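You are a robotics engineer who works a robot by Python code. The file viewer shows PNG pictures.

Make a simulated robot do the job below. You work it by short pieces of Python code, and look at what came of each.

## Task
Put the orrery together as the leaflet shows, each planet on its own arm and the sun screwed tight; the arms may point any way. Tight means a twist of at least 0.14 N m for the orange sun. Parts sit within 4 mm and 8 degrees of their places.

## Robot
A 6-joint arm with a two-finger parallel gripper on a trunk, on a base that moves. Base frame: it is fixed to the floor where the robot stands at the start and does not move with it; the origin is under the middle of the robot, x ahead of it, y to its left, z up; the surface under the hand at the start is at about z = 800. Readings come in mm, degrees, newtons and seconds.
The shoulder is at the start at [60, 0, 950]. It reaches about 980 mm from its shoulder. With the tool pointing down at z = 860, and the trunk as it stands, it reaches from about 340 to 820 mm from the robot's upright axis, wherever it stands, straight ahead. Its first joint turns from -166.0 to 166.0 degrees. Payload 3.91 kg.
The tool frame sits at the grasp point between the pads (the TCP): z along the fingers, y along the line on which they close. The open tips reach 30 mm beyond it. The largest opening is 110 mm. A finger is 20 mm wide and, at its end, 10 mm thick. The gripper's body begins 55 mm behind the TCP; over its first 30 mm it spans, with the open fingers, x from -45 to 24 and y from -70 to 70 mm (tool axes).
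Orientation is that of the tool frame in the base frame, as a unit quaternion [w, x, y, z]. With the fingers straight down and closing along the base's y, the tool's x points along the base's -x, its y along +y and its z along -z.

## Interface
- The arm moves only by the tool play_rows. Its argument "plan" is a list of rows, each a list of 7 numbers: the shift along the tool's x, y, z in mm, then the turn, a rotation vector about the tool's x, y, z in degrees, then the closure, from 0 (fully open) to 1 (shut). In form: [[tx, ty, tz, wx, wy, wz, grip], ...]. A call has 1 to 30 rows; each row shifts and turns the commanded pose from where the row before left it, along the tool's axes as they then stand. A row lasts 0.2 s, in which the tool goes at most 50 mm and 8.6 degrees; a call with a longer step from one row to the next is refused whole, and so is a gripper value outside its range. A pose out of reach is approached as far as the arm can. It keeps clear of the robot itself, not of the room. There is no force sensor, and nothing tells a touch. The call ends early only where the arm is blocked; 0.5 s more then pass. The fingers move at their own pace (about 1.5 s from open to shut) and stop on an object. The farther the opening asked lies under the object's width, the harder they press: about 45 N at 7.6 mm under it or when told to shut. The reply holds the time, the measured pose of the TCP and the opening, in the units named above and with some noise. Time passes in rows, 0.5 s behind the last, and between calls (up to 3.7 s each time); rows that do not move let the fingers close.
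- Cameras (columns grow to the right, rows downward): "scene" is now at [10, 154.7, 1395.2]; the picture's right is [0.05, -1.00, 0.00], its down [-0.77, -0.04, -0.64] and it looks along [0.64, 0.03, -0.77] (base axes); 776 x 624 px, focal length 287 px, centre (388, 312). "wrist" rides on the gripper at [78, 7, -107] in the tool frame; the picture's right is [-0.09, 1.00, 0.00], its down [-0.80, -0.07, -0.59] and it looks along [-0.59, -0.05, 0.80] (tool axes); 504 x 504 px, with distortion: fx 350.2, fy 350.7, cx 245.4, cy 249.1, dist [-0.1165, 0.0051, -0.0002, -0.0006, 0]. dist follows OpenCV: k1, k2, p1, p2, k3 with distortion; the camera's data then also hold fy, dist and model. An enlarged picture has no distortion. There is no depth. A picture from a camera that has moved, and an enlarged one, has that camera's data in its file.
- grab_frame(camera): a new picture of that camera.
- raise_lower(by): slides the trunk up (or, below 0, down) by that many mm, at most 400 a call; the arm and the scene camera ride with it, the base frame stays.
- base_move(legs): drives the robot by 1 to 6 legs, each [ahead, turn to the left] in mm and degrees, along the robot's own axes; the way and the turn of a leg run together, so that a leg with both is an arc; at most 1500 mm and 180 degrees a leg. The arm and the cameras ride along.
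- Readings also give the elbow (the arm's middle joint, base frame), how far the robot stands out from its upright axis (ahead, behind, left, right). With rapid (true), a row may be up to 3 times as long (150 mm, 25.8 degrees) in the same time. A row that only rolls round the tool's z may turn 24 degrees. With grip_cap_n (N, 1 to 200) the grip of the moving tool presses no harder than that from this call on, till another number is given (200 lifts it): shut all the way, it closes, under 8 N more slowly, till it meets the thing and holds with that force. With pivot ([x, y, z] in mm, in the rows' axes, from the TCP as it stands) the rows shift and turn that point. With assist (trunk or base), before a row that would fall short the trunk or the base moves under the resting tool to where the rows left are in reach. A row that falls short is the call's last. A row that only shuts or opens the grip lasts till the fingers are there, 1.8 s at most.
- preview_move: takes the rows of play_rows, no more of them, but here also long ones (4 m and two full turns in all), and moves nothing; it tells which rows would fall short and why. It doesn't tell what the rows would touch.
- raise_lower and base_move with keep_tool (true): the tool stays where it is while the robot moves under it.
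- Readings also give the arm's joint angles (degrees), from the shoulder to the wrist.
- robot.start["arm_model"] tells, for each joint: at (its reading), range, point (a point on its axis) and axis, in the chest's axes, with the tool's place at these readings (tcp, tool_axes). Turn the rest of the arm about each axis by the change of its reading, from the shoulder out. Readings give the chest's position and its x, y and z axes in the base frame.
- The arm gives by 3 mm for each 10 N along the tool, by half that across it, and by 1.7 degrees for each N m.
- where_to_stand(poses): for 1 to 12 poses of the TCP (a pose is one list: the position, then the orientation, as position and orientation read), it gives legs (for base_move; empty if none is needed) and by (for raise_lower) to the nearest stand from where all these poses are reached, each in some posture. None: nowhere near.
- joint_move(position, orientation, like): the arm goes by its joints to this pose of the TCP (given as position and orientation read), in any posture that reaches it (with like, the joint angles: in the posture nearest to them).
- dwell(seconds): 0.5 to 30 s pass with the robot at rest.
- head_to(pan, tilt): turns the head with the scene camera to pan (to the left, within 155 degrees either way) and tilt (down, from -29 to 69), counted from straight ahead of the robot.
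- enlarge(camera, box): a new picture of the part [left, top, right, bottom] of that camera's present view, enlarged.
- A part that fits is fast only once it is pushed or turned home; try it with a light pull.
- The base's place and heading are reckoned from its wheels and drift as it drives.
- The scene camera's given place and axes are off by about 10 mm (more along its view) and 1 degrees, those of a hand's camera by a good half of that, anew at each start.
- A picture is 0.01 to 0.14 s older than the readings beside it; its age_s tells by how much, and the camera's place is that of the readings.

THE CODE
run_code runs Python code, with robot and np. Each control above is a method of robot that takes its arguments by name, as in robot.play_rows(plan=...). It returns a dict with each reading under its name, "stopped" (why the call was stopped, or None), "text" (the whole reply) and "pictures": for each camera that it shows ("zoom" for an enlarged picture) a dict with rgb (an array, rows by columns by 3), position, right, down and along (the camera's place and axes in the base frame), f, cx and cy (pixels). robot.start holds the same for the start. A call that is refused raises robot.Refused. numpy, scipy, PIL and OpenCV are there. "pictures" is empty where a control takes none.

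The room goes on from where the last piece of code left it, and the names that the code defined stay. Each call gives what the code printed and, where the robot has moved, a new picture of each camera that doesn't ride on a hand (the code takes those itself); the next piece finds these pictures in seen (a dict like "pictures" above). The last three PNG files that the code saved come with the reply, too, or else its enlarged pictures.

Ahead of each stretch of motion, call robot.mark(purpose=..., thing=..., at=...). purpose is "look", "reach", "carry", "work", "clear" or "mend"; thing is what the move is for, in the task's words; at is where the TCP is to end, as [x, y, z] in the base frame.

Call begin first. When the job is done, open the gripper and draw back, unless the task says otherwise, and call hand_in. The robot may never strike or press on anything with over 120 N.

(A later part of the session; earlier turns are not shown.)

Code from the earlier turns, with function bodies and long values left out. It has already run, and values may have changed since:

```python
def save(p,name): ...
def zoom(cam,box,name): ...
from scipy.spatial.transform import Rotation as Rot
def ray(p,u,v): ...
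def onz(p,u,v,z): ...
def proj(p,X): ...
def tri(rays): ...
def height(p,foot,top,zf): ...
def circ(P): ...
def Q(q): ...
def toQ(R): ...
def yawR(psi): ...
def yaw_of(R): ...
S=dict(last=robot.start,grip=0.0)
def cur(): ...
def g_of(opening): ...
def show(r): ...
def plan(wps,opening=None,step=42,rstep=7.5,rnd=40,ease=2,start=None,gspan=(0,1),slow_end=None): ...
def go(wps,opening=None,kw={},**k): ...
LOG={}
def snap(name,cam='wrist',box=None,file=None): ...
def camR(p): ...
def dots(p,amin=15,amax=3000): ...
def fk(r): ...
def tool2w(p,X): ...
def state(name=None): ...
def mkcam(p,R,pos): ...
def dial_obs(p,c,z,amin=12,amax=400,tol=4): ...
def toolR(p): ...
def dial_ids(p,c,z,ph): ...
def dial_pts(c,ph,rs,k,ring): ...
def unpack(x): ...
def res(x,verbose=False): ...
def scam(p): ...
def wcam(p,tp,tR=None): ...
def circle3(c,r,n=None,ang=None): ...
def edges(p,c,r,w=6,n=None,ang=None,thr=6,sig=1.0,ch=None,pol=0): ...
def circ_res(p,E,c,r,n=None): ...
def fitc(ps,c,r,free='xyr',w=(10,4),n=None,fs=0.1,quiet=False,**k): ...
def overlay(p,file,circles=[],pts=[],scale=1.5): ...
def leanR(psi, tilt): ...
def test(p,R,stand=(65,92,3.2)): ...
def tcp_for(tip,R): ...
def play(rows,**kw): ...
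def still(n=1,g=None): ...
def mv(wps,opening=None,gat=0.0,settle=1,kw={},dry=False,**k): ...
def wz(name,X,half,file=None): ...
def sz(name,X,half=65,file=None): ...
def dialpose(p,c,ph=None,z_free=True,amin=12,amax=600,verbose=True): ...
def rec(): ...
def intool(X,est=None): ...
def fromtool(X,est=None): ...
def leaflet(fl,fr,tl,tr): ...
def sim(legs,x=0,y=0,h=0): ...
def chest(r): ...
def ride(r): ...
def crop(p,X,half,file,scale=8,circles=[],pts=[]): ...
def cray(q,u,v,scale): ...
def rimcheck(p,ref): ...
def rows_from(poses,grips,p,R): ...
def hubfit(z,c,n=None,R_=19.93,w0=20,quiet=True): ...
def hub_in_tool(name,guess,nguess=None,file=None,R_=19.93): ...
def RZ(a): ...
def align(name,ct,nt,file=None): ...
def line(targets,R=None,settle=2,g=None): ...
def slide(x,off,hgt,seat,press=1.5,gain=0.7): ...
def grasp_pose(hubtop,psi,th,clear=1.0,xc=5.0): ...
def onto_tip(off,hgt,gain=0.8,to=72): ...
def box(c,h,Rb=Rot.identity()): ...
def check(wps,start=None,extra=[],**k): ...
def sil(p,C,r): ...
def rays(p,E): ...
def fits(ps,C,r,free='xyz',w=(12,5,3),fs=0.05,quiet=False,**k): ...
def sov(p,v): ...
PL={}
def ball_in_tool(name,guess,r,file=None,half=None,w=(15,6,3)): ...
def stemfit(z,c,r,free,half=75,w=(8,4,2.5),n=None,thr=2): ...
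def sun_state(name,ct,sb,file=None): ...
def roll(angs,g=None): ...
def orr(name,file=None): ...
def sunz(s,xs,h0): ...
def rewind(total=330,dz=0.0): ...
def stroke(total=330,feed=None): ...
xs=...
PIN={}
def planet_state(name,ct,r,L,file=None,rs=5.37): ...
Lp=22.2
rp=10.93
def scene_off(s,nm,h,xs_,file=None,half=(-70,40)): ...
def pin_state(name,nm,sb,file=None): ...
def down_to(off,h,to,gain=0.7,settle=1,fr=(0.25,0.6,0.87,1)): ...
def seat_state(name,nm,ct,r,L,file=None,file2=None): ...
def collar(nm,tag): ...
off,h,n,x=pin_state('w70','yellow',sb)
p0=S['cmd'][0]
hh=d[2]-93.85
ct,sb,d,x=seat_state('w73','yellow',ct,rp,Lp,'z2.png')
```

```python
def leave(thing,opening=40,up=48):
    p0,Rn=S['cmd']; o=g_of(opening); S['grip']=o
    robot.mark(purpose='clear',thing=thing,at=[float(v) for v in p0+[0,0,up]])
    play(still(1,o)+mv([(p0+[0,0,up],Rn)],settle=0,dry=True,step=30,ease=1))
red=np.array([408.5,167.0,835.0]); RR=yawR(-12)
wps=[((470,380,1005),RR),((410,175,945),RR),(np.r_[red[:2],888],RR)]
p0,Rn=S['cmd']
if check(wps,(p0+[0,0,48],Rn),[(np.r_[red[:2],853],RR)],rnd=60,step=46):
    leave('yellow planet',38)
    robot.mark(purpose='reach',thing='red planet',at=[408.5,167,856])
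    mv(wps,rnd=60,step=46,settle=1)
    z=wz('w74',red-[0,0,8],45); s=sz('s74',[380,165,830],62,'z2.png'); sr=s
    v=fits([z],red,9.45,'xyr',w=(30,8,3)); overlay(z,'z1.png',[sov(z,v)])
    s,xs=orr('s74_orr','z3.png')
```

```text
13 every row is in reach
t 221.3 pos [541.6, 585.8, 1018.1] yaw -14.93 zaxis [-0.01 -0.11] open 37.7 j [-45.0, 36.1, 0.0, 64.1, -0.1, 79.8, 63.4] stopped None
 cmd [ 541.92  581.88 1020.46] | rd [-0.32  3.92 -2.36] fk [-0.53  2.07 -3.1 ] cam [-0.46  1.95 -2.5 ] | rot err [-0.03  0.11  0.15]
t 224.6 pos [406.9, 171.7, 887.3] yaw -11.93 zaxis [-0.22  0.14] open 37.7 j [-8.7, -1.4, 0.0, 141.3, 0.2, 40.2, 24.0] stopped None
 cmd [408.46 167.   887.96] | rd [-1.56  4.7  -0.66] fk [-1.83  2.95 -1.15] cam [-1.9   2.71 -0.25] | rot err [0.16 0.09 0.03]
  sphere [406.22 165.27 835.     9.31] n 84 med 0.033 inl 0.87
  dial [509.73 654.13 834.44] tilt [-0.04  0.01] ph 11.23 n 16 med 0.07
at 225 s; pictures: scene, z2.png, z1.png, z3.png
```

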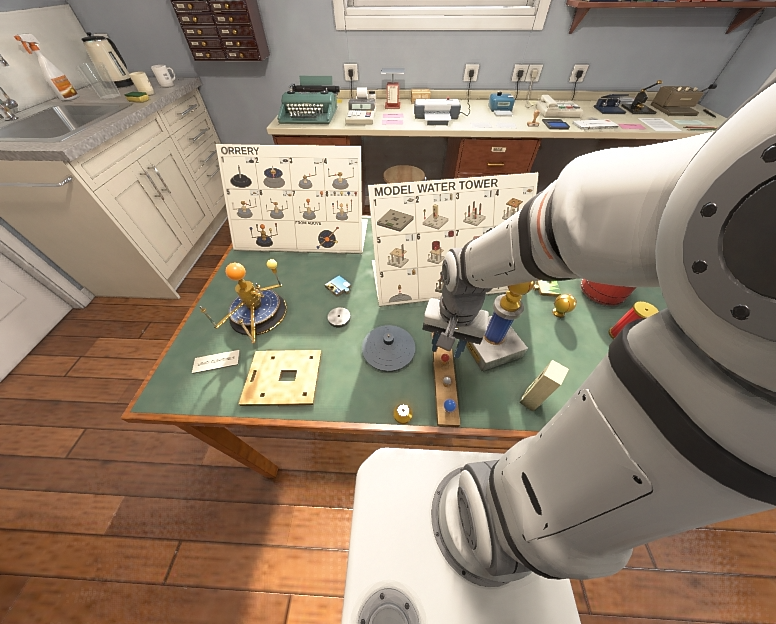

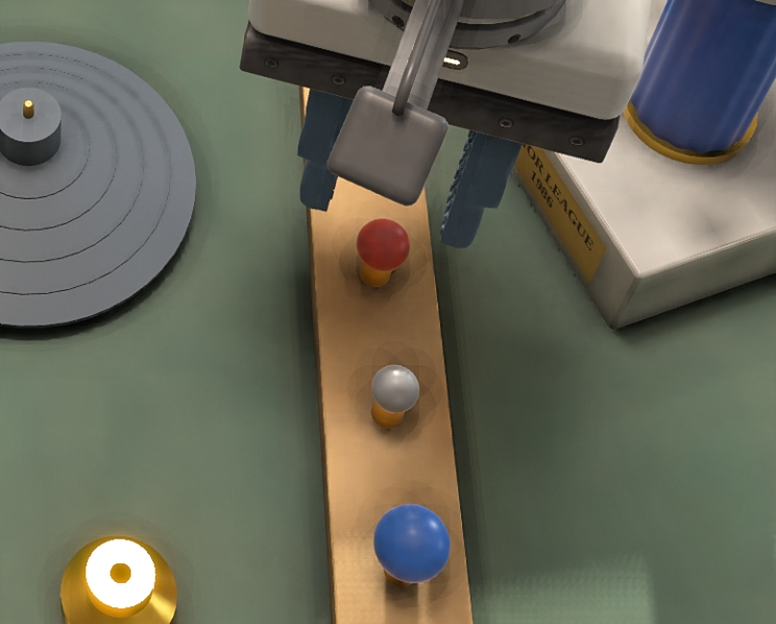

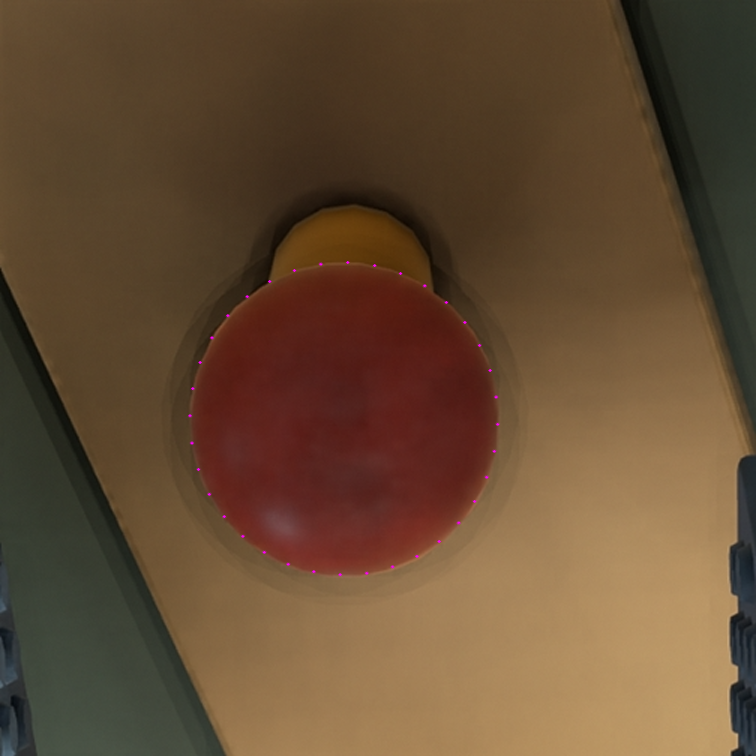

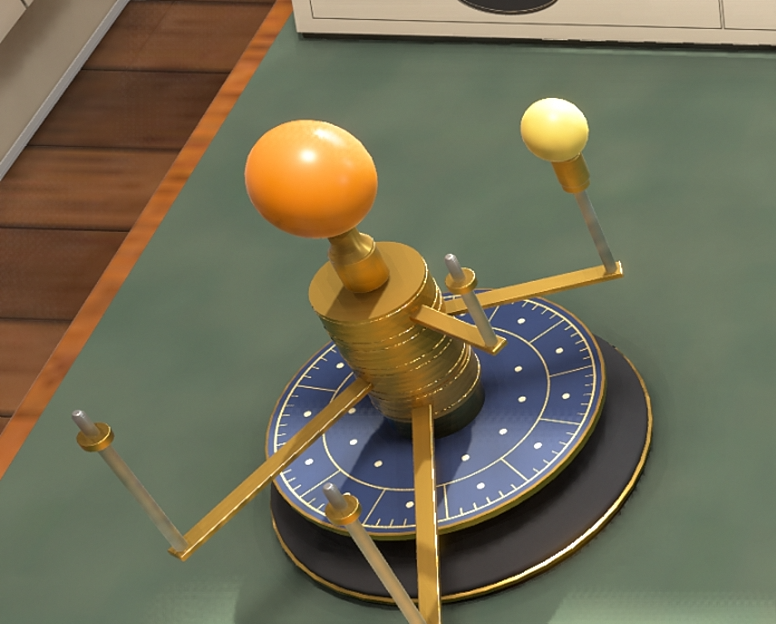

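```python
RAD={}
for nm,uv,r in (('red',(383,245),9.4),('grey',(395,388),8),('blue',(412,542),12)):
    for it in range(2):
        v=fits([sr],onz(sr,*uv,825.5+r),r,'xyr',w=(6,3),quiet=True); r=v[3]
    RAD[nm]=r; PL[nm]=v[:3]; print(nm,v)
for r in (9.3,9.43): 
    v=fits([z],[406.2,165.3,835],r,'xyz'); u=stemfit(z,v[:3]-[0,0,20.7],5.37,'z',half=60); print(r,v[2]-u[2])
```

```text
red [405.5  168.32 834.6    9.1 ]
grey [350.75 165.05 833.39   7.89]
blue [296.17 161.68 837.28  11.78]
  sphere [406.12 165.3  835.21   9.3 ] n 84 med 0.032 inl 0.87
  fit [406.12 165.3  815.14   5.37] n 41 med 0.022 inl 1.00
9.3 20.07348916223043
  sphere [407.16 164.93 832.98   9.43] n 84 med 0.033 inl 0.87
  fit [407.16 164.93 812.41   5.37] n 41 med 0.025 inl 1.00
9.43 20.569265490717157
at 225 s; pictures: none, as the robot has not moved
```

```python
def pick_planet(nm,c,R,r,L,at):
    mv([(np.r_[c[:2],c[2]+35],R),(np.r_[c[:2],c[2]+21.5],R)],step=14,rnd=10,settle=1)
    z=wz('pk_'+nm,c-[0,0,10],45); v=fits([z],c,r,'xyz',w=(25,8,3),fs=0.03); ct=intool(v[:3]); u=stemfit(z,v[:3]-[0,0,L],5.37,'z'); L=v[2]-u[2]
    print('  ball in tool',ct,'L %.2f, foot z %.2f'%(L,u[2]))
    if abs(ct[0])>4.5 or abs(ct[1])>3 or not 17<ct[2]<24.5: return None
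    play(([[0,float(np.round(0.8*ct[1],1)),0,0,0,0,S['grip']]] if abs(ct[1])>0.9 else [])+still(1,1.0)+still(2,1.0))
    robot.mark(purpose='carry',thing=nm+' planet',at=[float(a) for a in at])
    p0=S['cmd'][0]; play(line([p0+[0,0,k] for k in (2,6,14,26,40,52,58)],settle=0))
    ct,sb=planet_state('pl_'+nm,ct*[1,0,1],r,L,'z1.png'); return ct,sb,L
def both(tag,nm,ct,r,L,f1=None,f2=None):
    ct,sb=planet_state(tag,ct,r,L); off,h,n,x=pin_state(tag,nm,sb,f2)
    s=sz(tag+'_s',xs[:3]+PIN[nm]*[0.7,0.7,1],52); o_,e=scene_off(s,nm,h,xs,f1)
    B=fromtool(sb); kw=(B-LOG[tag+'_pin']['position']); kw=kw[:2]/abs(kw[2]); ks=B-s['position']; ks=ks[:2]/abs(ks[2])
    dl=((o_-off[:2])@(ks-kw))/((ks-kw)@(ks-kw)); a,b=off[:2]-dl*kw,o_-dl*ks
    print('  => height error %.2f, off'%dl,a,b); return ct,sb,(a+b)/2,h+dl,x
red=np.array([406.3,165.25,834.8]); rp=9.32; tgt=np.array([510.7,654.1,835.2])+PIN['red']
res_=pick_planet('red',red,RR,rp,20.3,tgt+[0,0,32])
if res_ and S['last']['opening']>12:
    ct,sb,Lp=res_; R=yawR(-5); tp=tgt+[-0.6,0.2,7]-R.apply(sb); print(tp)
    wps=[((410,260,1000),RR),(tp+[2,-25,32],R),(tp,R)]
    if check(wps,rnd=50,step=44):
        mv(wps,rnd=50,step=44,settle=2)
        ct,sb,off,h,x=both('w75','red',ct,rp,Lp,'z3.png','z2.png')
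```

```text
t 225.7 pos [405.1, 166.6, 856.1] yaw -11.93 zaxis [-0.22  0.14] open 37.7 j [-8.0, 2.7, 0.0, 143.6, 0.2, 33.7, 23.3] stopped None
 cmd [406.33 165.2  856.26] | rd [-1.23  1.4  -0.16] fk [-0.57  0.76 -0.48] cam [-0.92  1.63  0.37] | rot err [0.19 0.07 0.07]
  sphere [404.81 167.01 834.86   9.32] n 89 med 0.024 inl 0.76
  fit [404.81 167.01 814.72   5.37] n 51 med 0.026 inl 1.00
  ball in tool [ 1.87  1.46 21.4 ] L 20.14, foot z 814.72
t 227.2 pos [405.7, 168.9, 855.0] yaw -11.93 zaxis [-0.22  0.14] open 16.7 j [-8.4, 2.9, 0.0, 143.6, 0.2, 33.6, 23.7] stopped None
 cmd [406.58 166.37 856.26] | rd [-0.88  2.53 -1.26] fk [-1.21  1.6  -1.5 ] cam [-1.74  1.21  0.49] | rot err [0.05 0.09 0.01]
t 229.1 pos [404.1, 170.4, 913.1] yaw -11.93 zaxis [-0.22  0.14] open 16.6 j [-8.4, -5.0, 0.0, 139.7, 0.1, 45.4, 23.8] stopped None
 cmd [406.59 166.38 914.26] | rd [-2.49  4.02 -1.16] fk [-2.4   1.27 -1.12] cam [-3.03  2.05 -0.21] | rot err [0.19 0.21 0.08]
  fit [405.17 166.86 873.66   5.37] n 44 med 0.022 inl 1.00
  ball in tool [ 1.47  0.09 20.46] socket [ 1.49  0.18 40.6 ] opening 16.6
[393.66 598.99 986.85]
13 every row is in reach
t 232.1 pos [391.9, 602.9, 985.8] yaw -5.16 zaxis [-0.12 -0.11] open 16.6 j [-57.6, 25.7, 0.0, 86.2, 0.1, 68.2, 66.2] stopped None
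 cmd [393.63 598.99 986.88] | rd [-1.73  3.91 -1.08] fk [-2.15  2.59 -0.81] cam [-1.99  3.25  0.41] | rot err [-0.03  0.16 -0.13]
  fit [392.62 599.2  945.33   5.37] n 37 med 0.021 inl 0.95
  ball in tool [ 0.72  0.02 21.4 ] socket [ 1.03  0.13 41.54] opening 16.6
  dial [511.08 653.36 835.49] tilt [ 0.45 -0.21] ph 11.45 n 10 med 0.06
  fit [393.53 598.46 928.48   4.94] n 65 med 0.030 inl 0.94
  pin vs scene value [0.69 0.83 0.  ] | socket above collar 16.84 (tip 10.2), off [-0.85  0.87] dial z 835.49
  scene off [-1.15 -0.9 ] across view 0.21 along -1.45
  => height error -2.02, off [0.22 0.67] [0.32 0.64]
at 232 s; pictures: scene, z1.png, z2.png, z3.png
```

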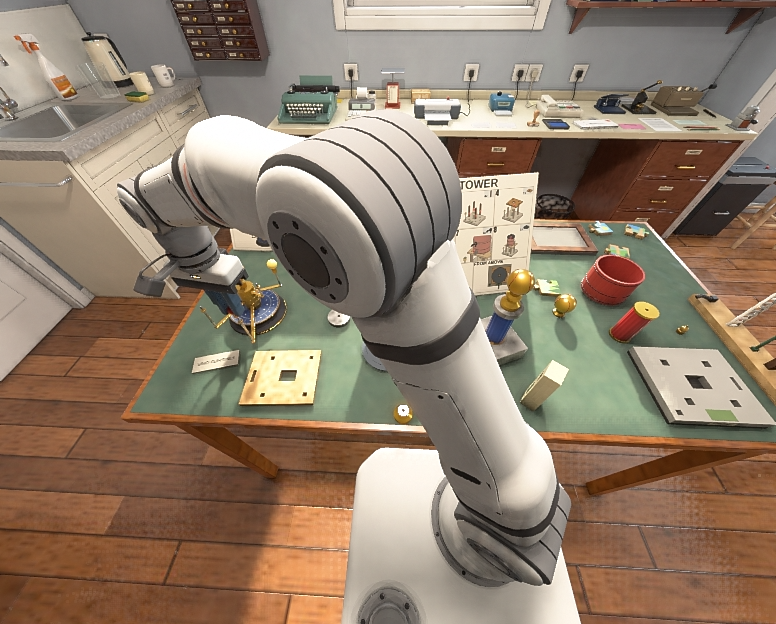

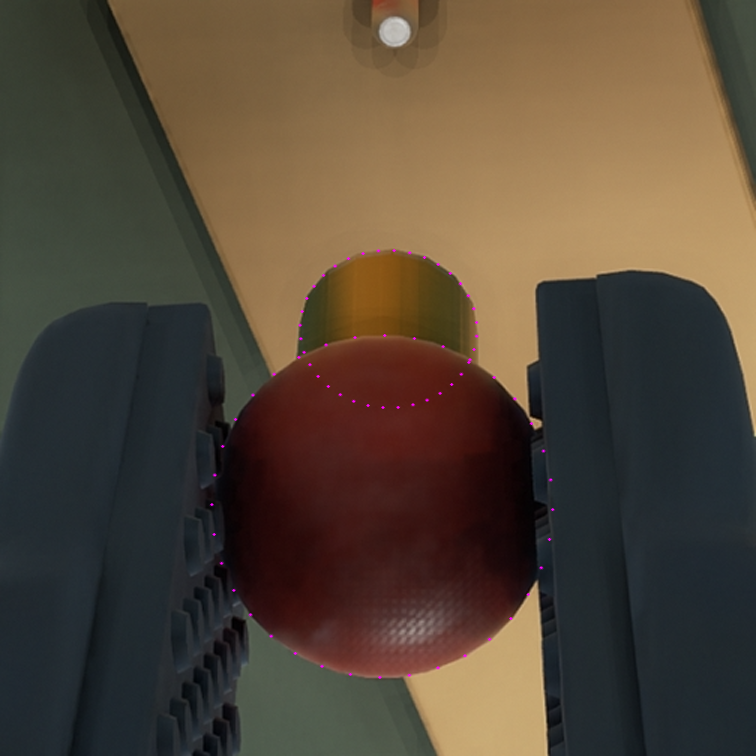

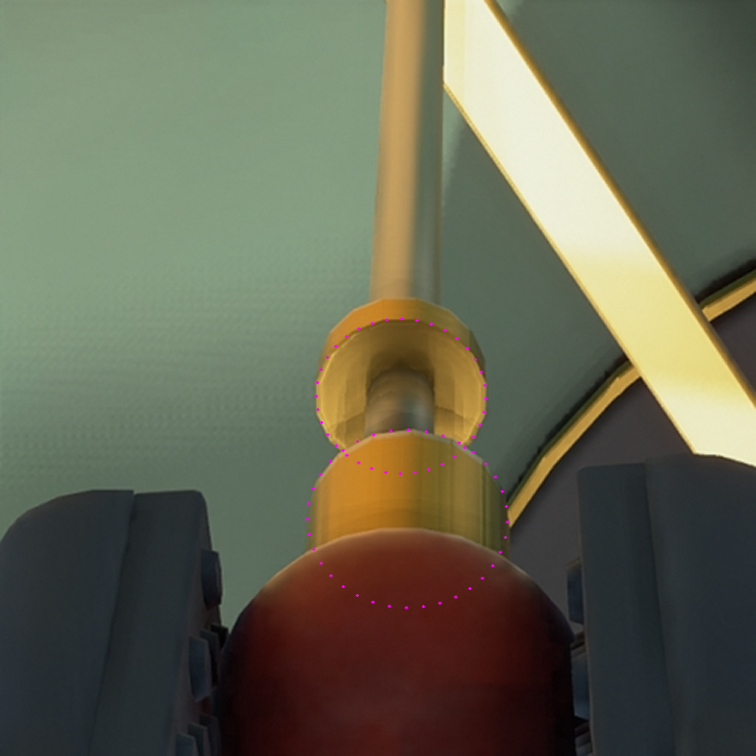

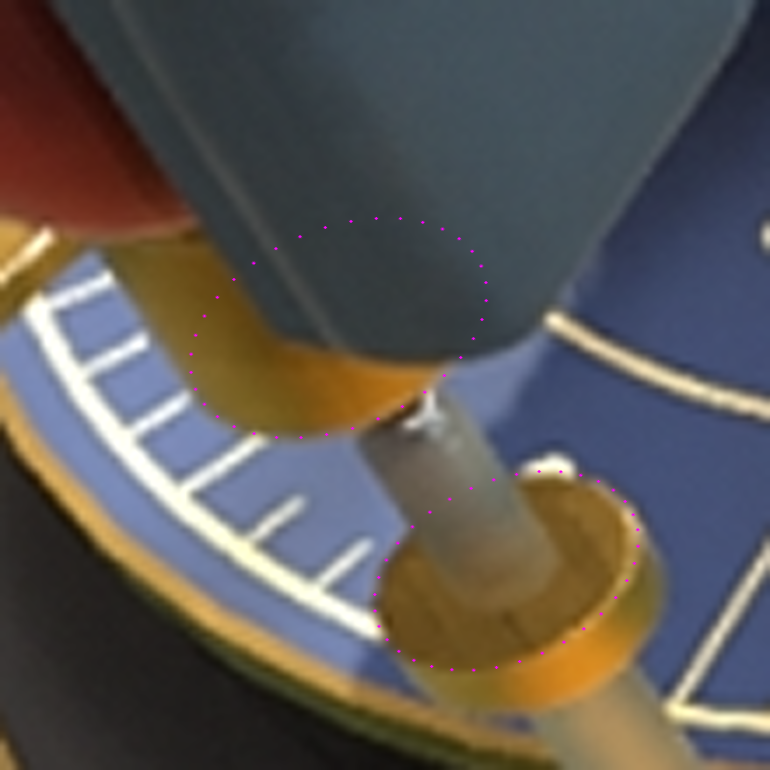

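```python
def top_of_collar(s,nm):
    C=xs[:3]+PIN[nm]-[0,0,10.2]; d=C-s['position']; az=np.degrees(np.arctan2(d[1],d[0]))+180
    return fitc([s],C+[0,0,-3],4.94,'xy',w=(9,4,2.5),quiet=True,fs=0.06,ang=az+np.arange(-65,66,3.))[:2]
c_ref=top_of_collar(LOG['w75_s'],'red')
down_to(off,h,5.5,gain=0.6,fr=(0.15,0.4,0.6,0.8,1))
ct,sb,d,x=seat_state('w76','red',ct,rp,Lp,'z1.png','z2.png'); print('collar moved',top_of_collar(LOG['w76_s'],'red')-c_ref)
```

```text
t 233.4 pos [392.1, 601.2, 975.8] yaw -5.27 zaxis [-0.12 -0.11] open 16.6 j [-57.4, 25.9, 0.0, 87.4, 0.1, 66.8, 66.0] stopped None
 cmd [393.5  598.6  977.58] | rd [-1.4   2.6  -1.78] fk [-0.98  0.79 -1.11] cam [-1.26  2.72 -0.82] | rot err [-0.07  0.12 -0.08]
  fit [392.11 598.91 936.77   5.37] n 43 med 0.031 inl 0.98
  ball in tool [ 1.26  0.1  20.66] socket [ 1.41  0.2  40.8 ] opening 16.6
  dial [510.07 654.96 835.62] tilt [ 0.06 -0.18] ph 11.33 n 9 med 0.08
  socket from the dial [-117.65  -55.94  101.58] above the unloaded collar 7.73 dial z 835.62
collar moved [4.53 4.17]
at 233 s; pictures: scene, z2.png, z1.png
```

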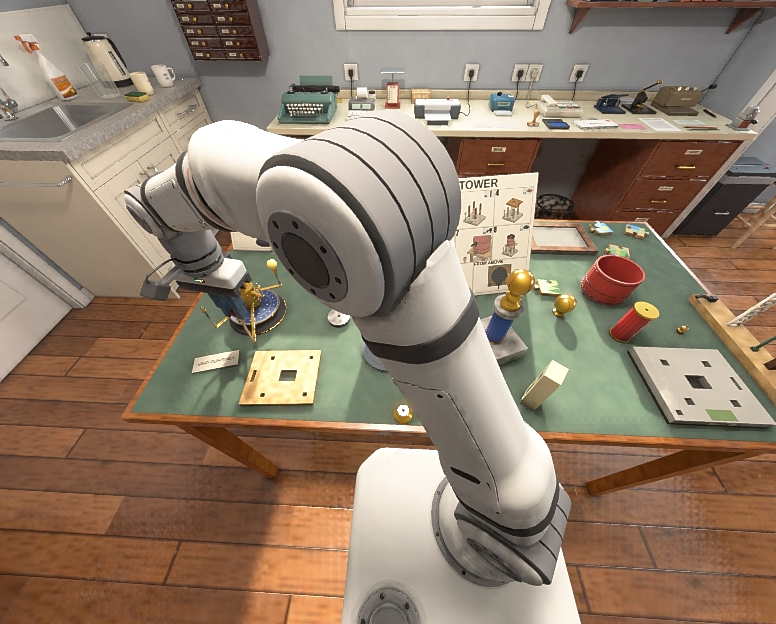

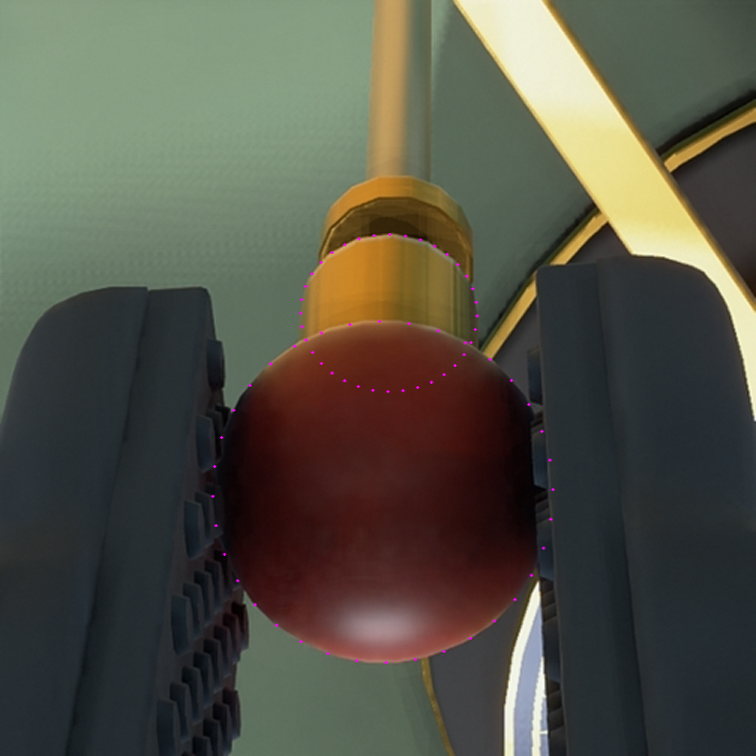

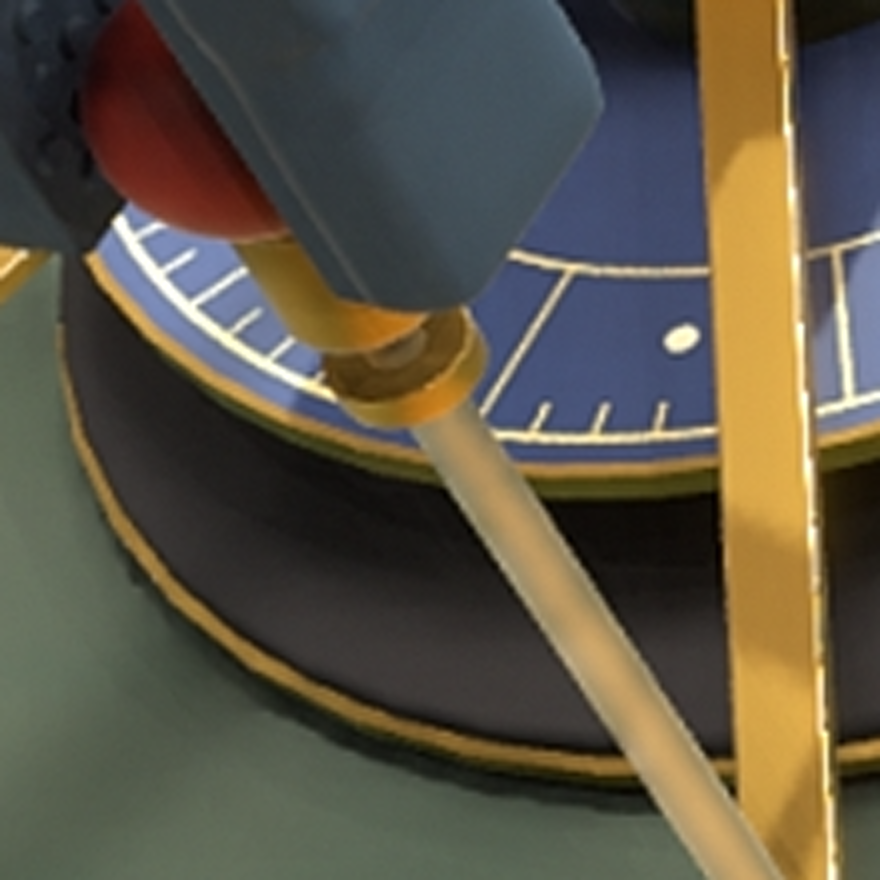

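```python
def home(nm,gap,press=3.0):
    p0=S['cmd'][0]; robot.mark(purpose='work',thing=nm+' planet',at=[float(a) for a in p0-[0,0,gap]])
    play(line([p0-[0,0,k] for k in (0.35*gap,0.75*gap,gap+0.4*press,gap+press,gap+press,gap+1.0)],settle=0))
home('red',5.3,3.3)
ct,sb,d,x=seat_state('w77','red',ct,rp,Lp,'z1.png','z2.png')
```

```text
t 234.8 pos [392.6, 601.1, 968.9] yaw -5.16 zaxis [-0.24 -0.33] open 16.6 j [-57.4, 26.2, 0.0, 87.9, 0.1, 66.1, 66.0] stopped None
 cmd [393.5  598.6  971.28] | rd [-0.9   2.5  -2.38] fk [-1.16  0.55 -0.76] cam [-1.91  2.55  0.11] | rot err [-0.05  0.24 -0.16]
  fit [392.76 598.92 929.76   5.37] n 35 med 0.053 inl 0.74
  ball in tool [ 0.75  0.02 21.37] socket [ 0.75  0.26 41.51] opening 16.6
  dial [510.86 655.26 836.59] tilt [ 0.28 -0.27] ph 11.34 n 9 med 0.04
  socket from the dial [-117.66  -55.88   94.  ] above the unloaded collar 0.15 dial z 836.59
at 235 s; pictures: scene, z2.png, z1.png
```

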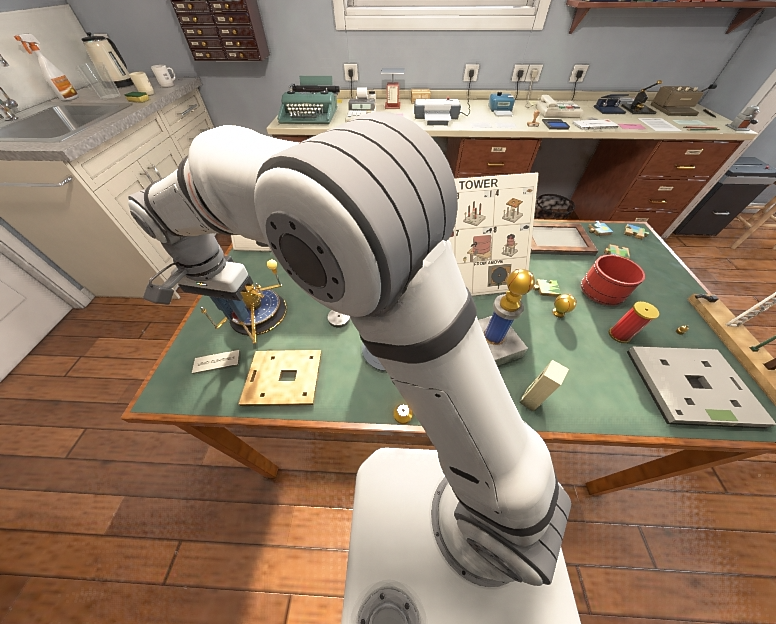

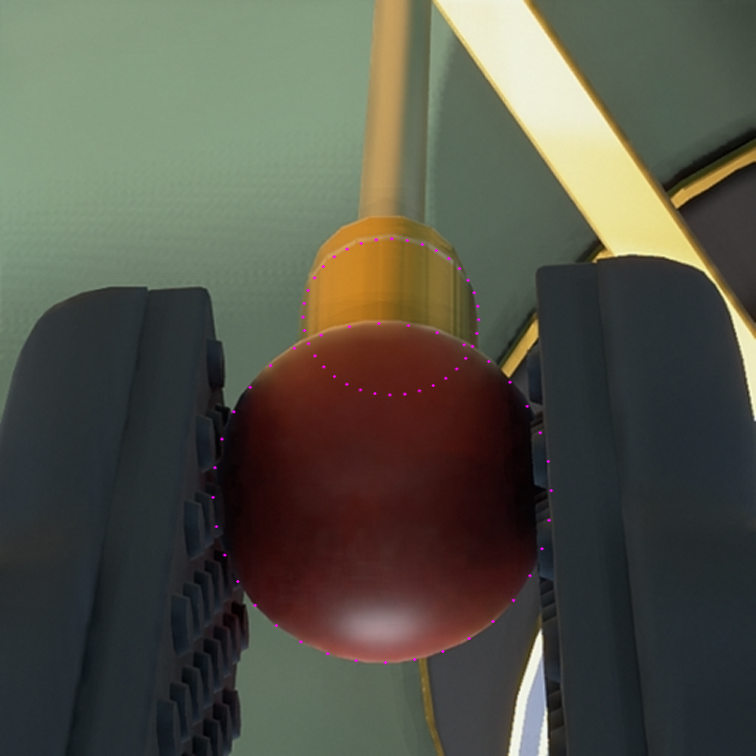

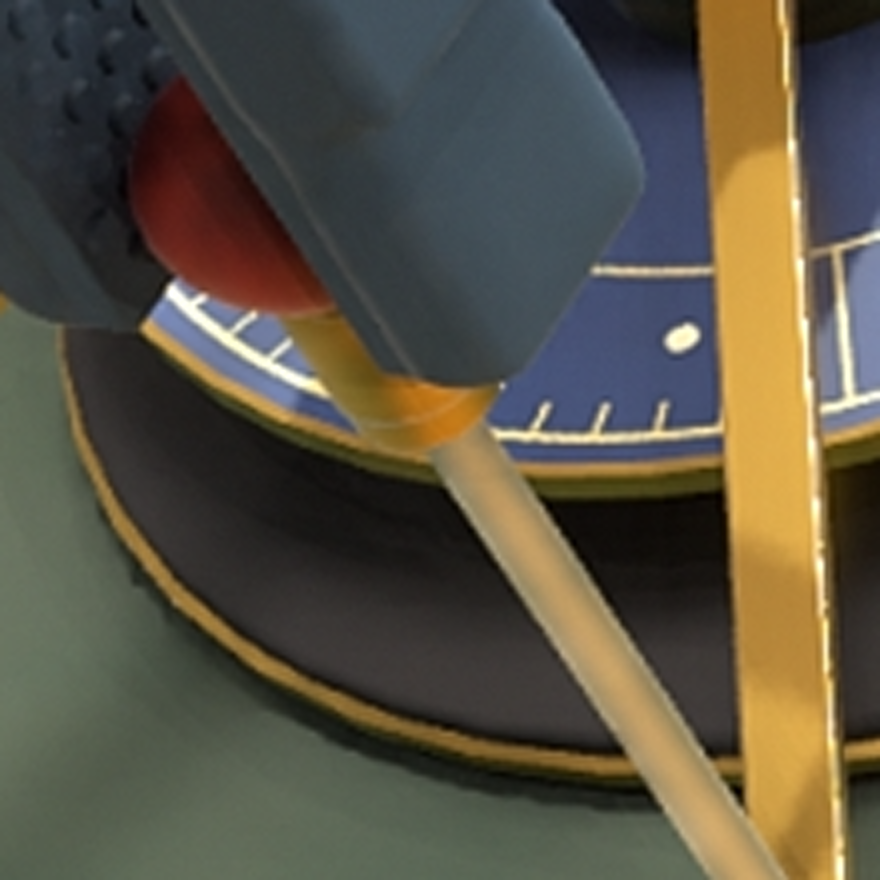

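```python
leave('red planet',36)
robot.mark(purpose='reach',thing='grey planet',at=[351,165,855])
r=robot.base_move(legs=[[-100,0]]); ride(r)
p=robot.grab_frame(camera='scene')['pictures']['scene']
s,xs=orr('s78_orr','z3.png')
sr=sz('s78_rack',[330,165,830],62,'z2.png')
```

```text
t 236.3 pos [390.0, 599.5, 1019.1] yaw -5.16 zaxis [ 0.23 -0.01] open 35.7 j [-57.7, 23.9, 0.0, 83.8, -0.3, 72.2, 66.4] stopped None
 cmd [ 393.5   598.61 1019.28] | rd [-3.5   0.89 -0.18] fk [-3.44 -0.36 -0.58] cam [-3.72  1.01 -0.57] | rot err [-0.05 -0.22 -0.04]
t: 237.7
position: [292.3, 594.5, 1018.4]
orientation: [0.002, 0.045, 0.999, 0.0]
opening: 35.7
joint angles: [-57.7, 23.9, 0.0, 83.8, -0.3, 72.2, 66.4]
elbow: [112.8, 276.2, 1299.4]
trunk travel left (down, up): [-375.0, 235.0]
robot x, y, heading: [-40.3, 99.0, 3.3]
stands out: [413.0, 260.0, 533.0, 263.0]
chest position: [-38.7, 99.9, 949.4]
chest axes: [[0.9981, 0.0613, 0.0003], [-0.0613, 0.9981, 0.0], [-0.0003, 0.0, 1.0]]
head pan, tilt: [3.0, 50.1]
 cmd [ 295.63  594.97 1019.26] | rd [-3.33 -0.47 -0.86] fk [-3.44 -0.37 -0.58] cam [-3.92 -1.21 -0.2 ] | rot err [ 0.02 -0.26 -0.03]
  dial [509.21 654.47 834.97] tilt [ 0.01 -0.03] ph 11.30 n 16 med 0.04
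at 238 s; pictures: scene, z3.png, z2.png
```

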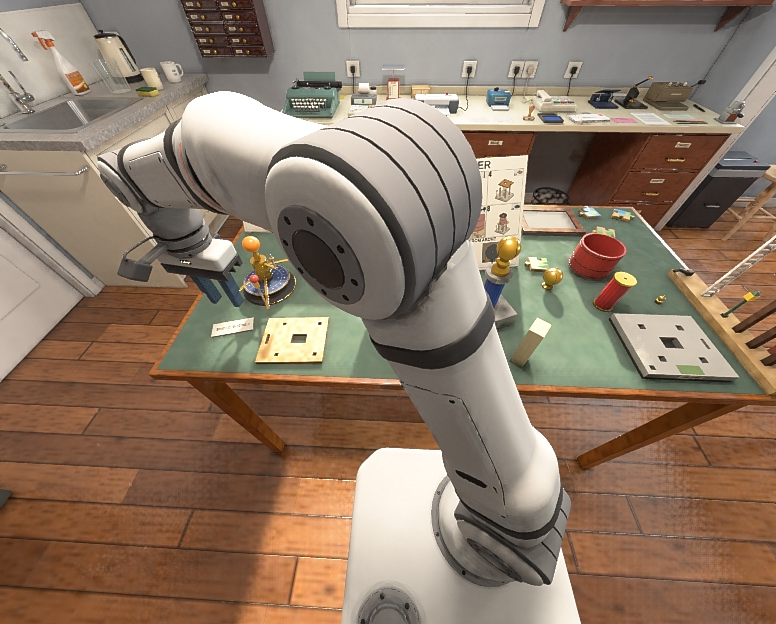

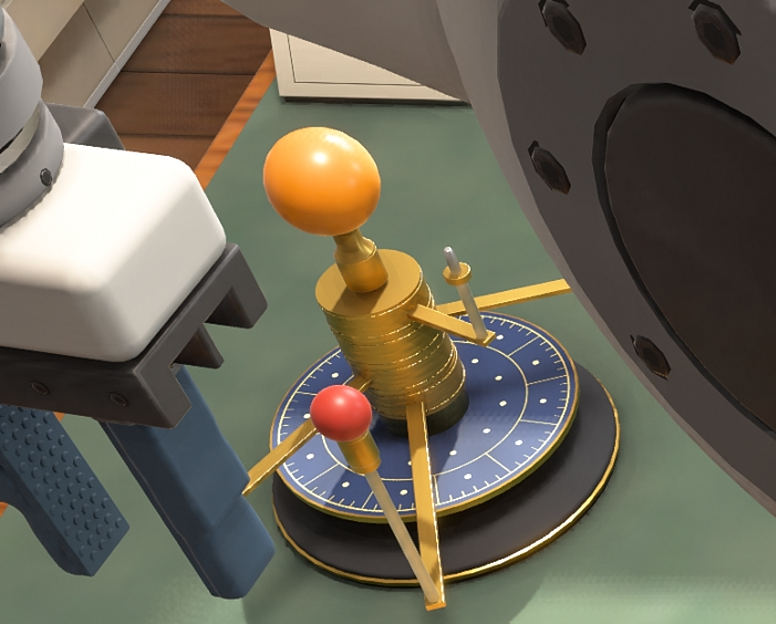

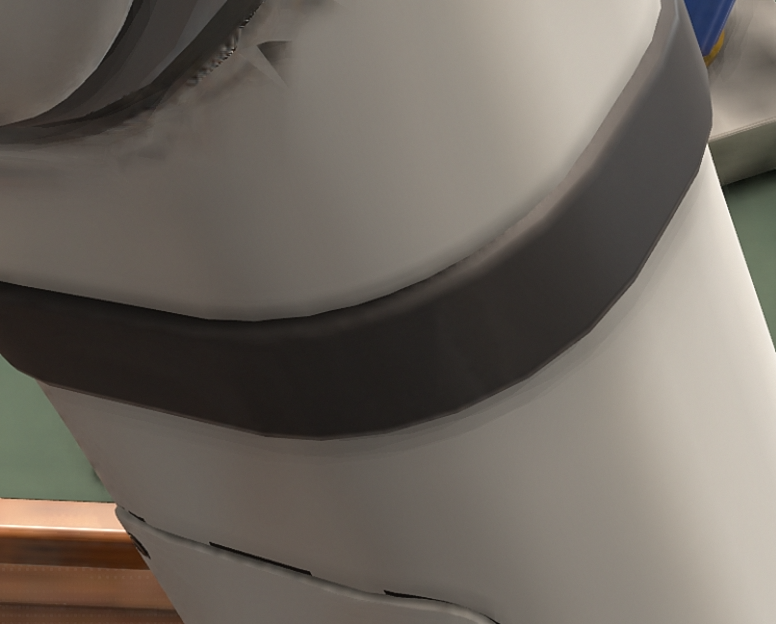

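```python
S['cmd']=(S['cmd'][0]+[-2.0,-2.4,0],Rot.from_rotvec(np.radians([0,-0.2,0]))*S['cmd'][1])
dial_top=np.array([510.2,654.4,835.2])
grey=np.array([351.0,164.5,833.6]); RR=yawR(-10)
wps=[((335,330,1000),RR),((351,172,940),RR),(np.r_[grey[:2],886],RR)]
if check(wps,None,[(np.r_[grey[:2],852],RR),(np.array([296,161.5,900]),RR),(np.array([296,161.5,856]),RR)],rnd=60,step=46):
    mv(wps,rnd=60,step=46,settle=1)
    z=wz('w79',grey-[0,0,8],45); v=fits([z],grey,8.0,'xyr',w=(35,8,3)); overlay(z,'z1.png',[sov(z,v)])
    for r_ in (7.95,8.05,8.15):
        v=fits([z],v[:3],r_,'xyz',quiet=True); u=stemfit(z,v[:3]-[0,0,19],5.37,'z',half=60); print(r_,v,v[2]-u[2])
    s,xs=orr('s79_orr','z3.png')
```

```text
13 every row is in reach
t 240.7 pos [349.0, 165.9, 886.1] yaw -10.10 zaxis [ 0.22 -0.13] open 35.7 j [-7.4, 3.6, 0.0, 135.7, -0.2, 40.5, 21.2] stopped None
 cmd [351.02 164.45 885.99] | rd [-2.02  1.45  0.11] fk [-1.94  1.69 -0.52] cam [-3.49 -0.17 -0.02] | rot err [-0.1  -0.09 -0.2 ]
  sphere [354.52 165.13 833.6    7.83] n 88 med 0.027 inl 0.89
  fit [355.72 164.82 812.02   5.37] n 41 med 0.043 inl 0.98
7.95 [355.72 164.82 831.26   7.95] 19.23533739212928
  fit [356.76 164.55 809.59   5.37] n 41 med 0.042 inl 0.95
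8.05 [356.76 164.55 829.23   8.05] 19.642448875296168
  fit [357.8  164.28 807.14   5.37] n 41 med 0.039 inl 0.93
8.15 [357.8  164.28 827.2    8.15] 20.055702474644477
  dial [509.63 654.71 834.73] tilt [-0. -0.] ph 11.33 n 15 med 0.03
at 241 s; pictures: scene, z1.png, z3.png
```

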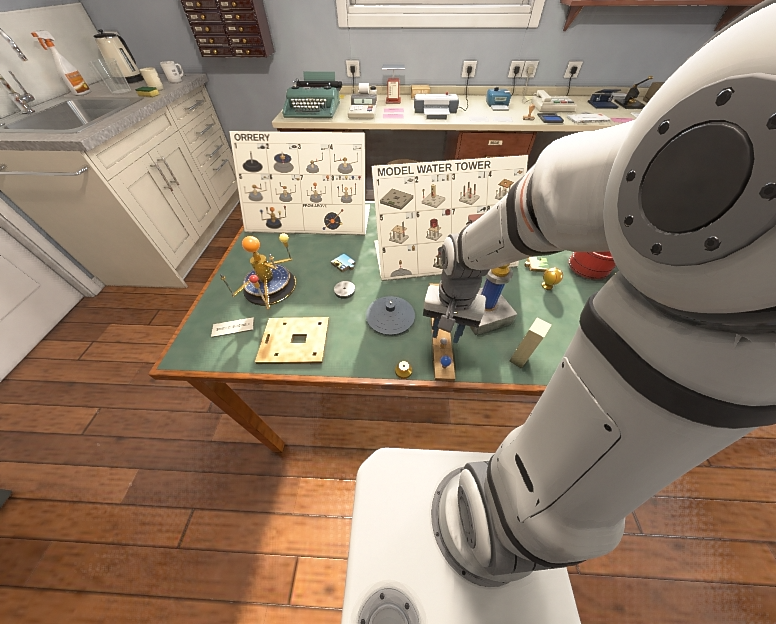

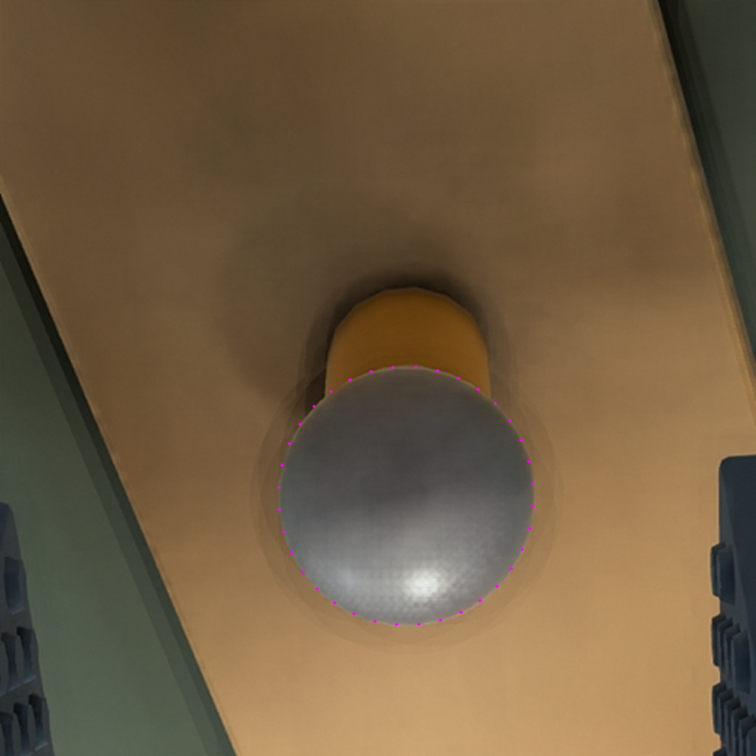

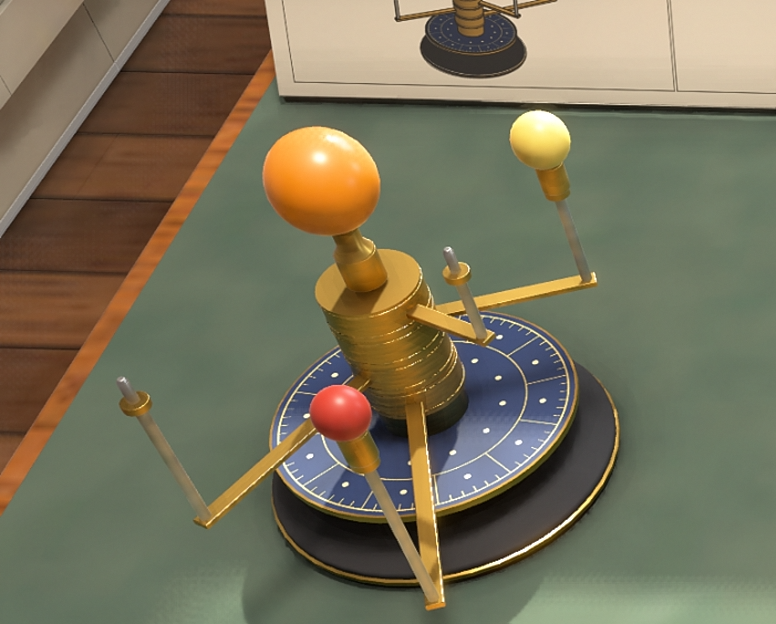

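```python
grey=np.array([354.4,165.15,833.5]); rp=7.84; tgt=np.array([510.6,654.6,835.2])+PIN['grey']
res_=pick_planet('grey',grey,RR,rp,18.8,tgt+[0,0,30])
if res_ and S['last']['opening']>10:
    ct,sb,Lp=res_; R=yawR(-15); tp=tgt+[0.5,-0.3,7]-R.apply(sb); print(tp)
    wps=[((375,270,1000),RR),(tp+[-6,-25,32],R),(tp,R)]
    if check(wps,rnd=50,step=44):
        mv(wps,rnd=50,step=44,settle=2)
        ct,sb,off,h,x=both('w80','grey',ct,rp,Lp,'z3.png','z2.png')
```

```text
t 242.1 pos [352.7, 165.7, 854.4] yaw -10.10 zaxis [ 0.22 -0.13] open 35.7 j [-7.4, 8.1, 0.0, 136.9, -0.3, 34.8, 21.3] stopped None
 cmd [354.41 165.19 854.99] | rd [-1.71  0.51 -0.59] fk [-1.18  1.61 -1.28] cam [-1.55  0.91  0.27] | rot err [-0.17 -0.06 -0.03]
  sphere [353.26 165.51 833.08   7.84] n 89 med 0.039 inl 0.74
  fit [353.26 165.51 814.06   5.37] n 49 med 0.069 inl 0.71
  ball in tool [ 1.19  0.11 21.91] L 19.02, foot z 814.06
t 243.7 pos [351.7, 166.2, 853.6] yaw -10.10 zaxis [ 0.33 -0.14] open 14.0 j [-7.4, 8.0, 0.0, 137.0, -0.3, 34.7, 21.3] stopped None
 cmd [354.41 165.19 854.99] | rd [-2.71  1.01 -1.39] fk [-1.6   1.55 -1.11] cam [-2.92 -0.94 -0.16] | rot err [-0.1  -0.05 -0.16]
t 245.5 pos [351.6, 168.4, 912.4] yaw -10.10 zaxis [ 0.22 -0.13] open 14.0 j [-7.6, 1.1, 0.0, 133.2, -0.3, 45.6, 21.4] stopped None
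 cmd [354.39 165.17 912.99] | rd [-2.79  3.23 -0.59] fk [-2.08  2.51 -0.72] cam [-3.47  1.36  1.65] | rot err [-0.19 -0.12 -0.13]
  fit [353.81 165.3  872.96   5.37] n 44 med 0.021 inl 1.00
  ball in tool [ 0.65  0.1  21.01] socket [ 0.6   0.01 40.03] opening 14.0
[492.12 601.7  986.28]
14 every row is in reach
t 248.8 pos [490.0, 603.1, 986.0] yaw -15.06 zaxis [ 0.23 -0.03] open 14.0 j [-43.3, 45.6, 0.0, 51.9, -0.1, 82.3, 61.9] stopped None
 cmd [492.1  601.72 986.29] | rd [-2.1   1.38 -0.29] fk [-1.72  0.61  0.48] cam [-2.88 -0.41  0.94] | rot err [ 0.02 -0.18  0.03]
  fit [491.56 601.98 946.68   5.37] n 40 med 0.085 inl 0.57
  ball in tool [ 0.85  0.13 20.59] socket [ 0.6   0.1  39.61] opening 14.0
  dial [512.16 656.91 834.8 ] tilt [0.06 0.26] ph 11.33 n 16 med 0.05
  fit [493.23 605.18 928.68   4.94] n 19 med 0.057 inl 0.53
  pin vs scene value [0.21 0.8  0.  ] | socket above collar 18.00 (tip 10.2), off [-1.75 -3.18] dial z 834.80
  scene off [ 0.66 -1.31] across view -1.46 along -0.19
  => height error 2.45, off [-3.01 -2.71] [-2.21 -3.24]
at 249 s; pictures: scene, z1.png, z2.png, z3.png
```

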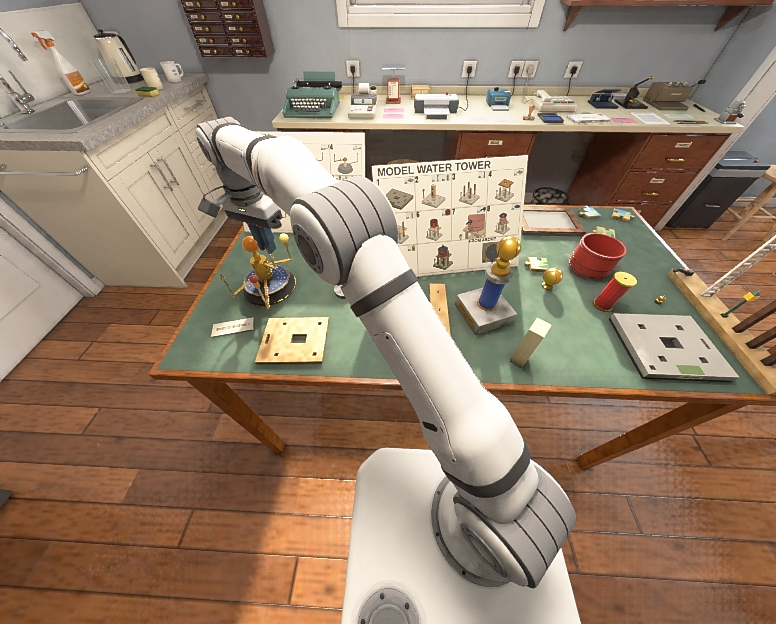

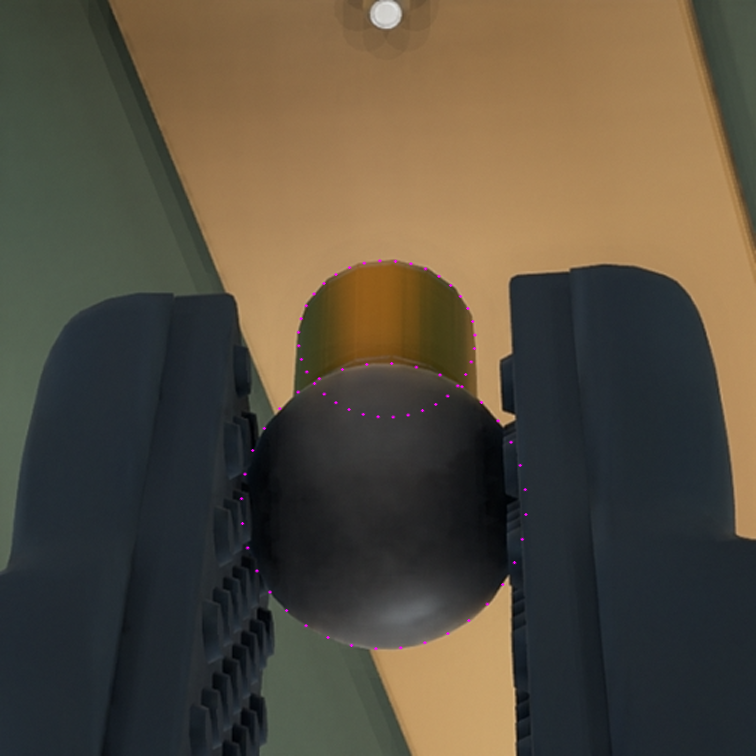

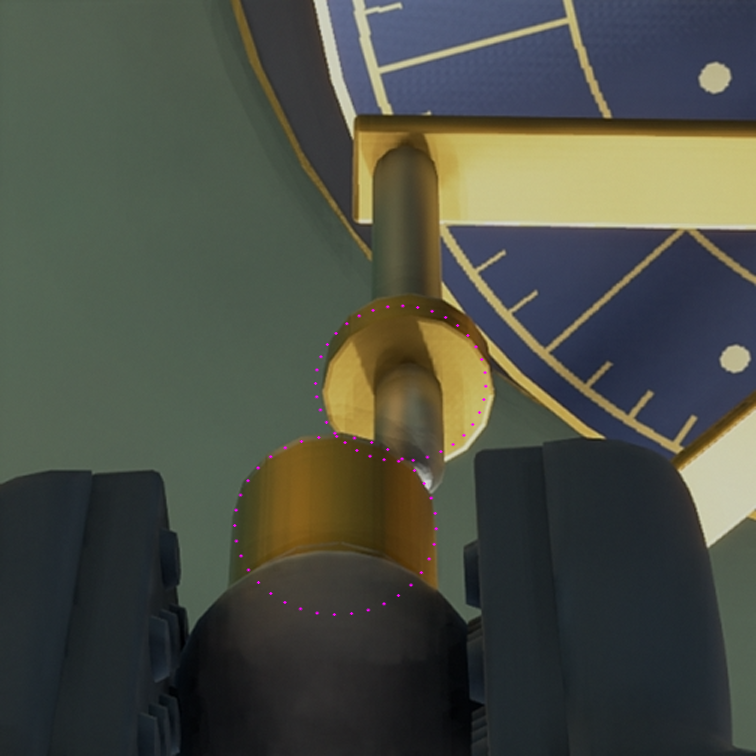

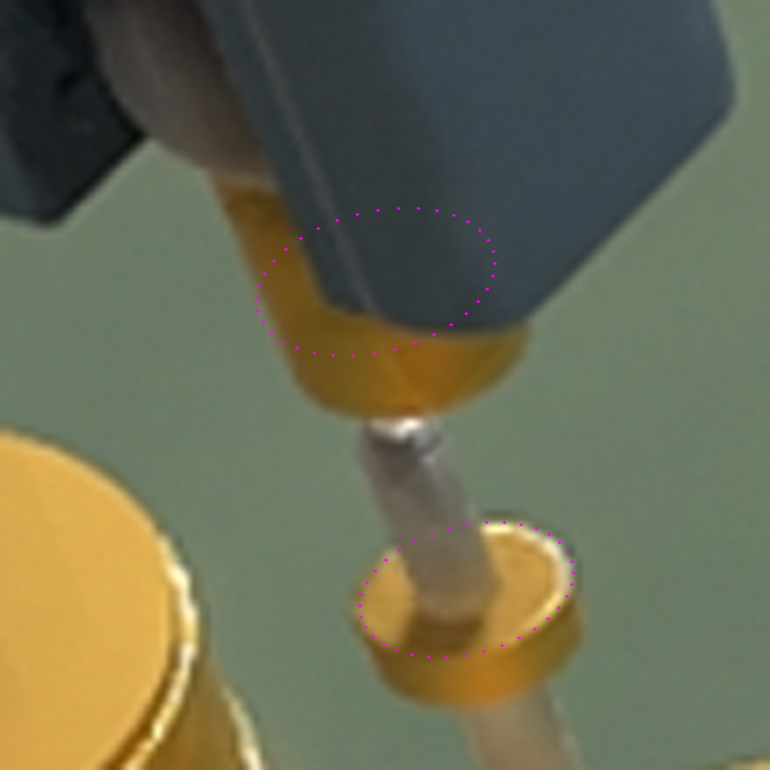

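```python
def pin_state(name,nm,sb,file=None):
    zd=wz(name+'_dial',dial_top,135); x=dialpose(zd,dial_top); Rd=Rot.from_rotvec(np.radians([x[3],x[4],0])); n=Rd.apply([0,0,1.])
    T=x[:3]+Rd.apply(PIN[nm]); C=T-10.2*n+[0.4,0.75,0]
    z=wz(name+'_pin',C,42); d=C-z['position']; az=np.degrees(np.arctan2(d[1],d[0]))+180
    B=fromtool(sb); hh=(B-C)@n; half=140 if hh>15 else 110 if hh>8 else 60
    v=fitc([z],C,4.94,'xy',w=(14,7,3),fs=0.04,thr=2,ang=az+np.arange(-half,half,3.),ch=(1,0.3,-0.6),pol=-1)
    d=B-v[:3]; h=d@n; off=d-h*n
    print('  socket above collar %.2f (tip 10.2), off'%h,off[:2],'dial z %.2f'%x[2])
    if file: overlay(z,file,[v,np.r_[B,5.37]])
    return off,h,n,x
def scene_off(s,nm,h,xs_,file=None,half=(-70,40),guess=(0,0)):
    C=xs_[:3]+PIN[nm]-[0,0,10.2]; v=fitc([s],C+[0.4,0.4,0],4.94,'xy',w=(5,2.5),quiet=True,fs=0.06)
    d=C-s['position']; az=np.degrees(np.arctan2(d[1],d[0]))+180
    u=fitc([s],v[:3]+[guess[0],guess[1],h],5.4,'xy',w=(6,3,2),ang=az+np.arange(half[0],half[1],3.),thr=2,fs=0.06,quiet=True)
    e=np.array([np.cos(np.radians(az-180)),np.sin(np.radians(az-180))]); o=(u-v)[:2]
    print('  scene off',o,'across view %.2f along %.2f'%(o@[-e[1],e[0]],o@e))
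    if file: crop(s,v[:3]+[0,0,h/2+3],55,file,7,circles=[v,u])
    return o,e
def both(tag,nm,ct,r,L,f1=None,f2=None):
    ct,sb=planet_state(tag,ct,r,L); off,h,n,x=pin_state(tag,nm,sb,f2)
    s=sz(tag+'_s',xs[:3]+PIN[nm]*[0.7,0.7,1],52); o_,e=scene_off(s,nm,h,xs,f1,guess=off[:2])
    B=fromtool(sb); kw=(B-LOG[tag+'_pin']['position']); kw=kw[:2]/abs(kw[2]); ks=B-s['position']; ks=ks[:2]/abs(ks[2])
    dl=((o_-off[:2])@(ks-kw))/((ks-kw)@(ks-kw)); a,b=off[:2]-dl*kw,o_-dl*ks
    print('  => height error %.2f, off'%dl,a,b); return ct,sb,(a+b)/2,h+dl,x
ct,sb,off,h,x=both('w80','grey',ct,rp,Lp,'z3.png','z2.png')
```

```text
fit [491.37 601.96 946.67   5.37] n 30 med 0.035 inl 0.80
  ball in tool [ 0.85  0.14 20.59] socket [ 0.78  0.03 39.62] opening 14.0
  dial [512.16 656.91 834.8 ] tilt [0.06 0.26] ph 11.33 n 16 med 0.05
  fit [493.99 605.4  928.68   4.94] n 78 med 0.033 inl 0.92
  socket above collar 17.99 (tip 10.2), off [-2.69 -3.42] dial z 834.80
  scene off [-3.54 -4.71] across view -1.93 along -5.57
  => height error -1.31, off [-2.02 -3.67] [-2.01 -3.68]
at 249 s; pictures: z2.png, z3.png
```

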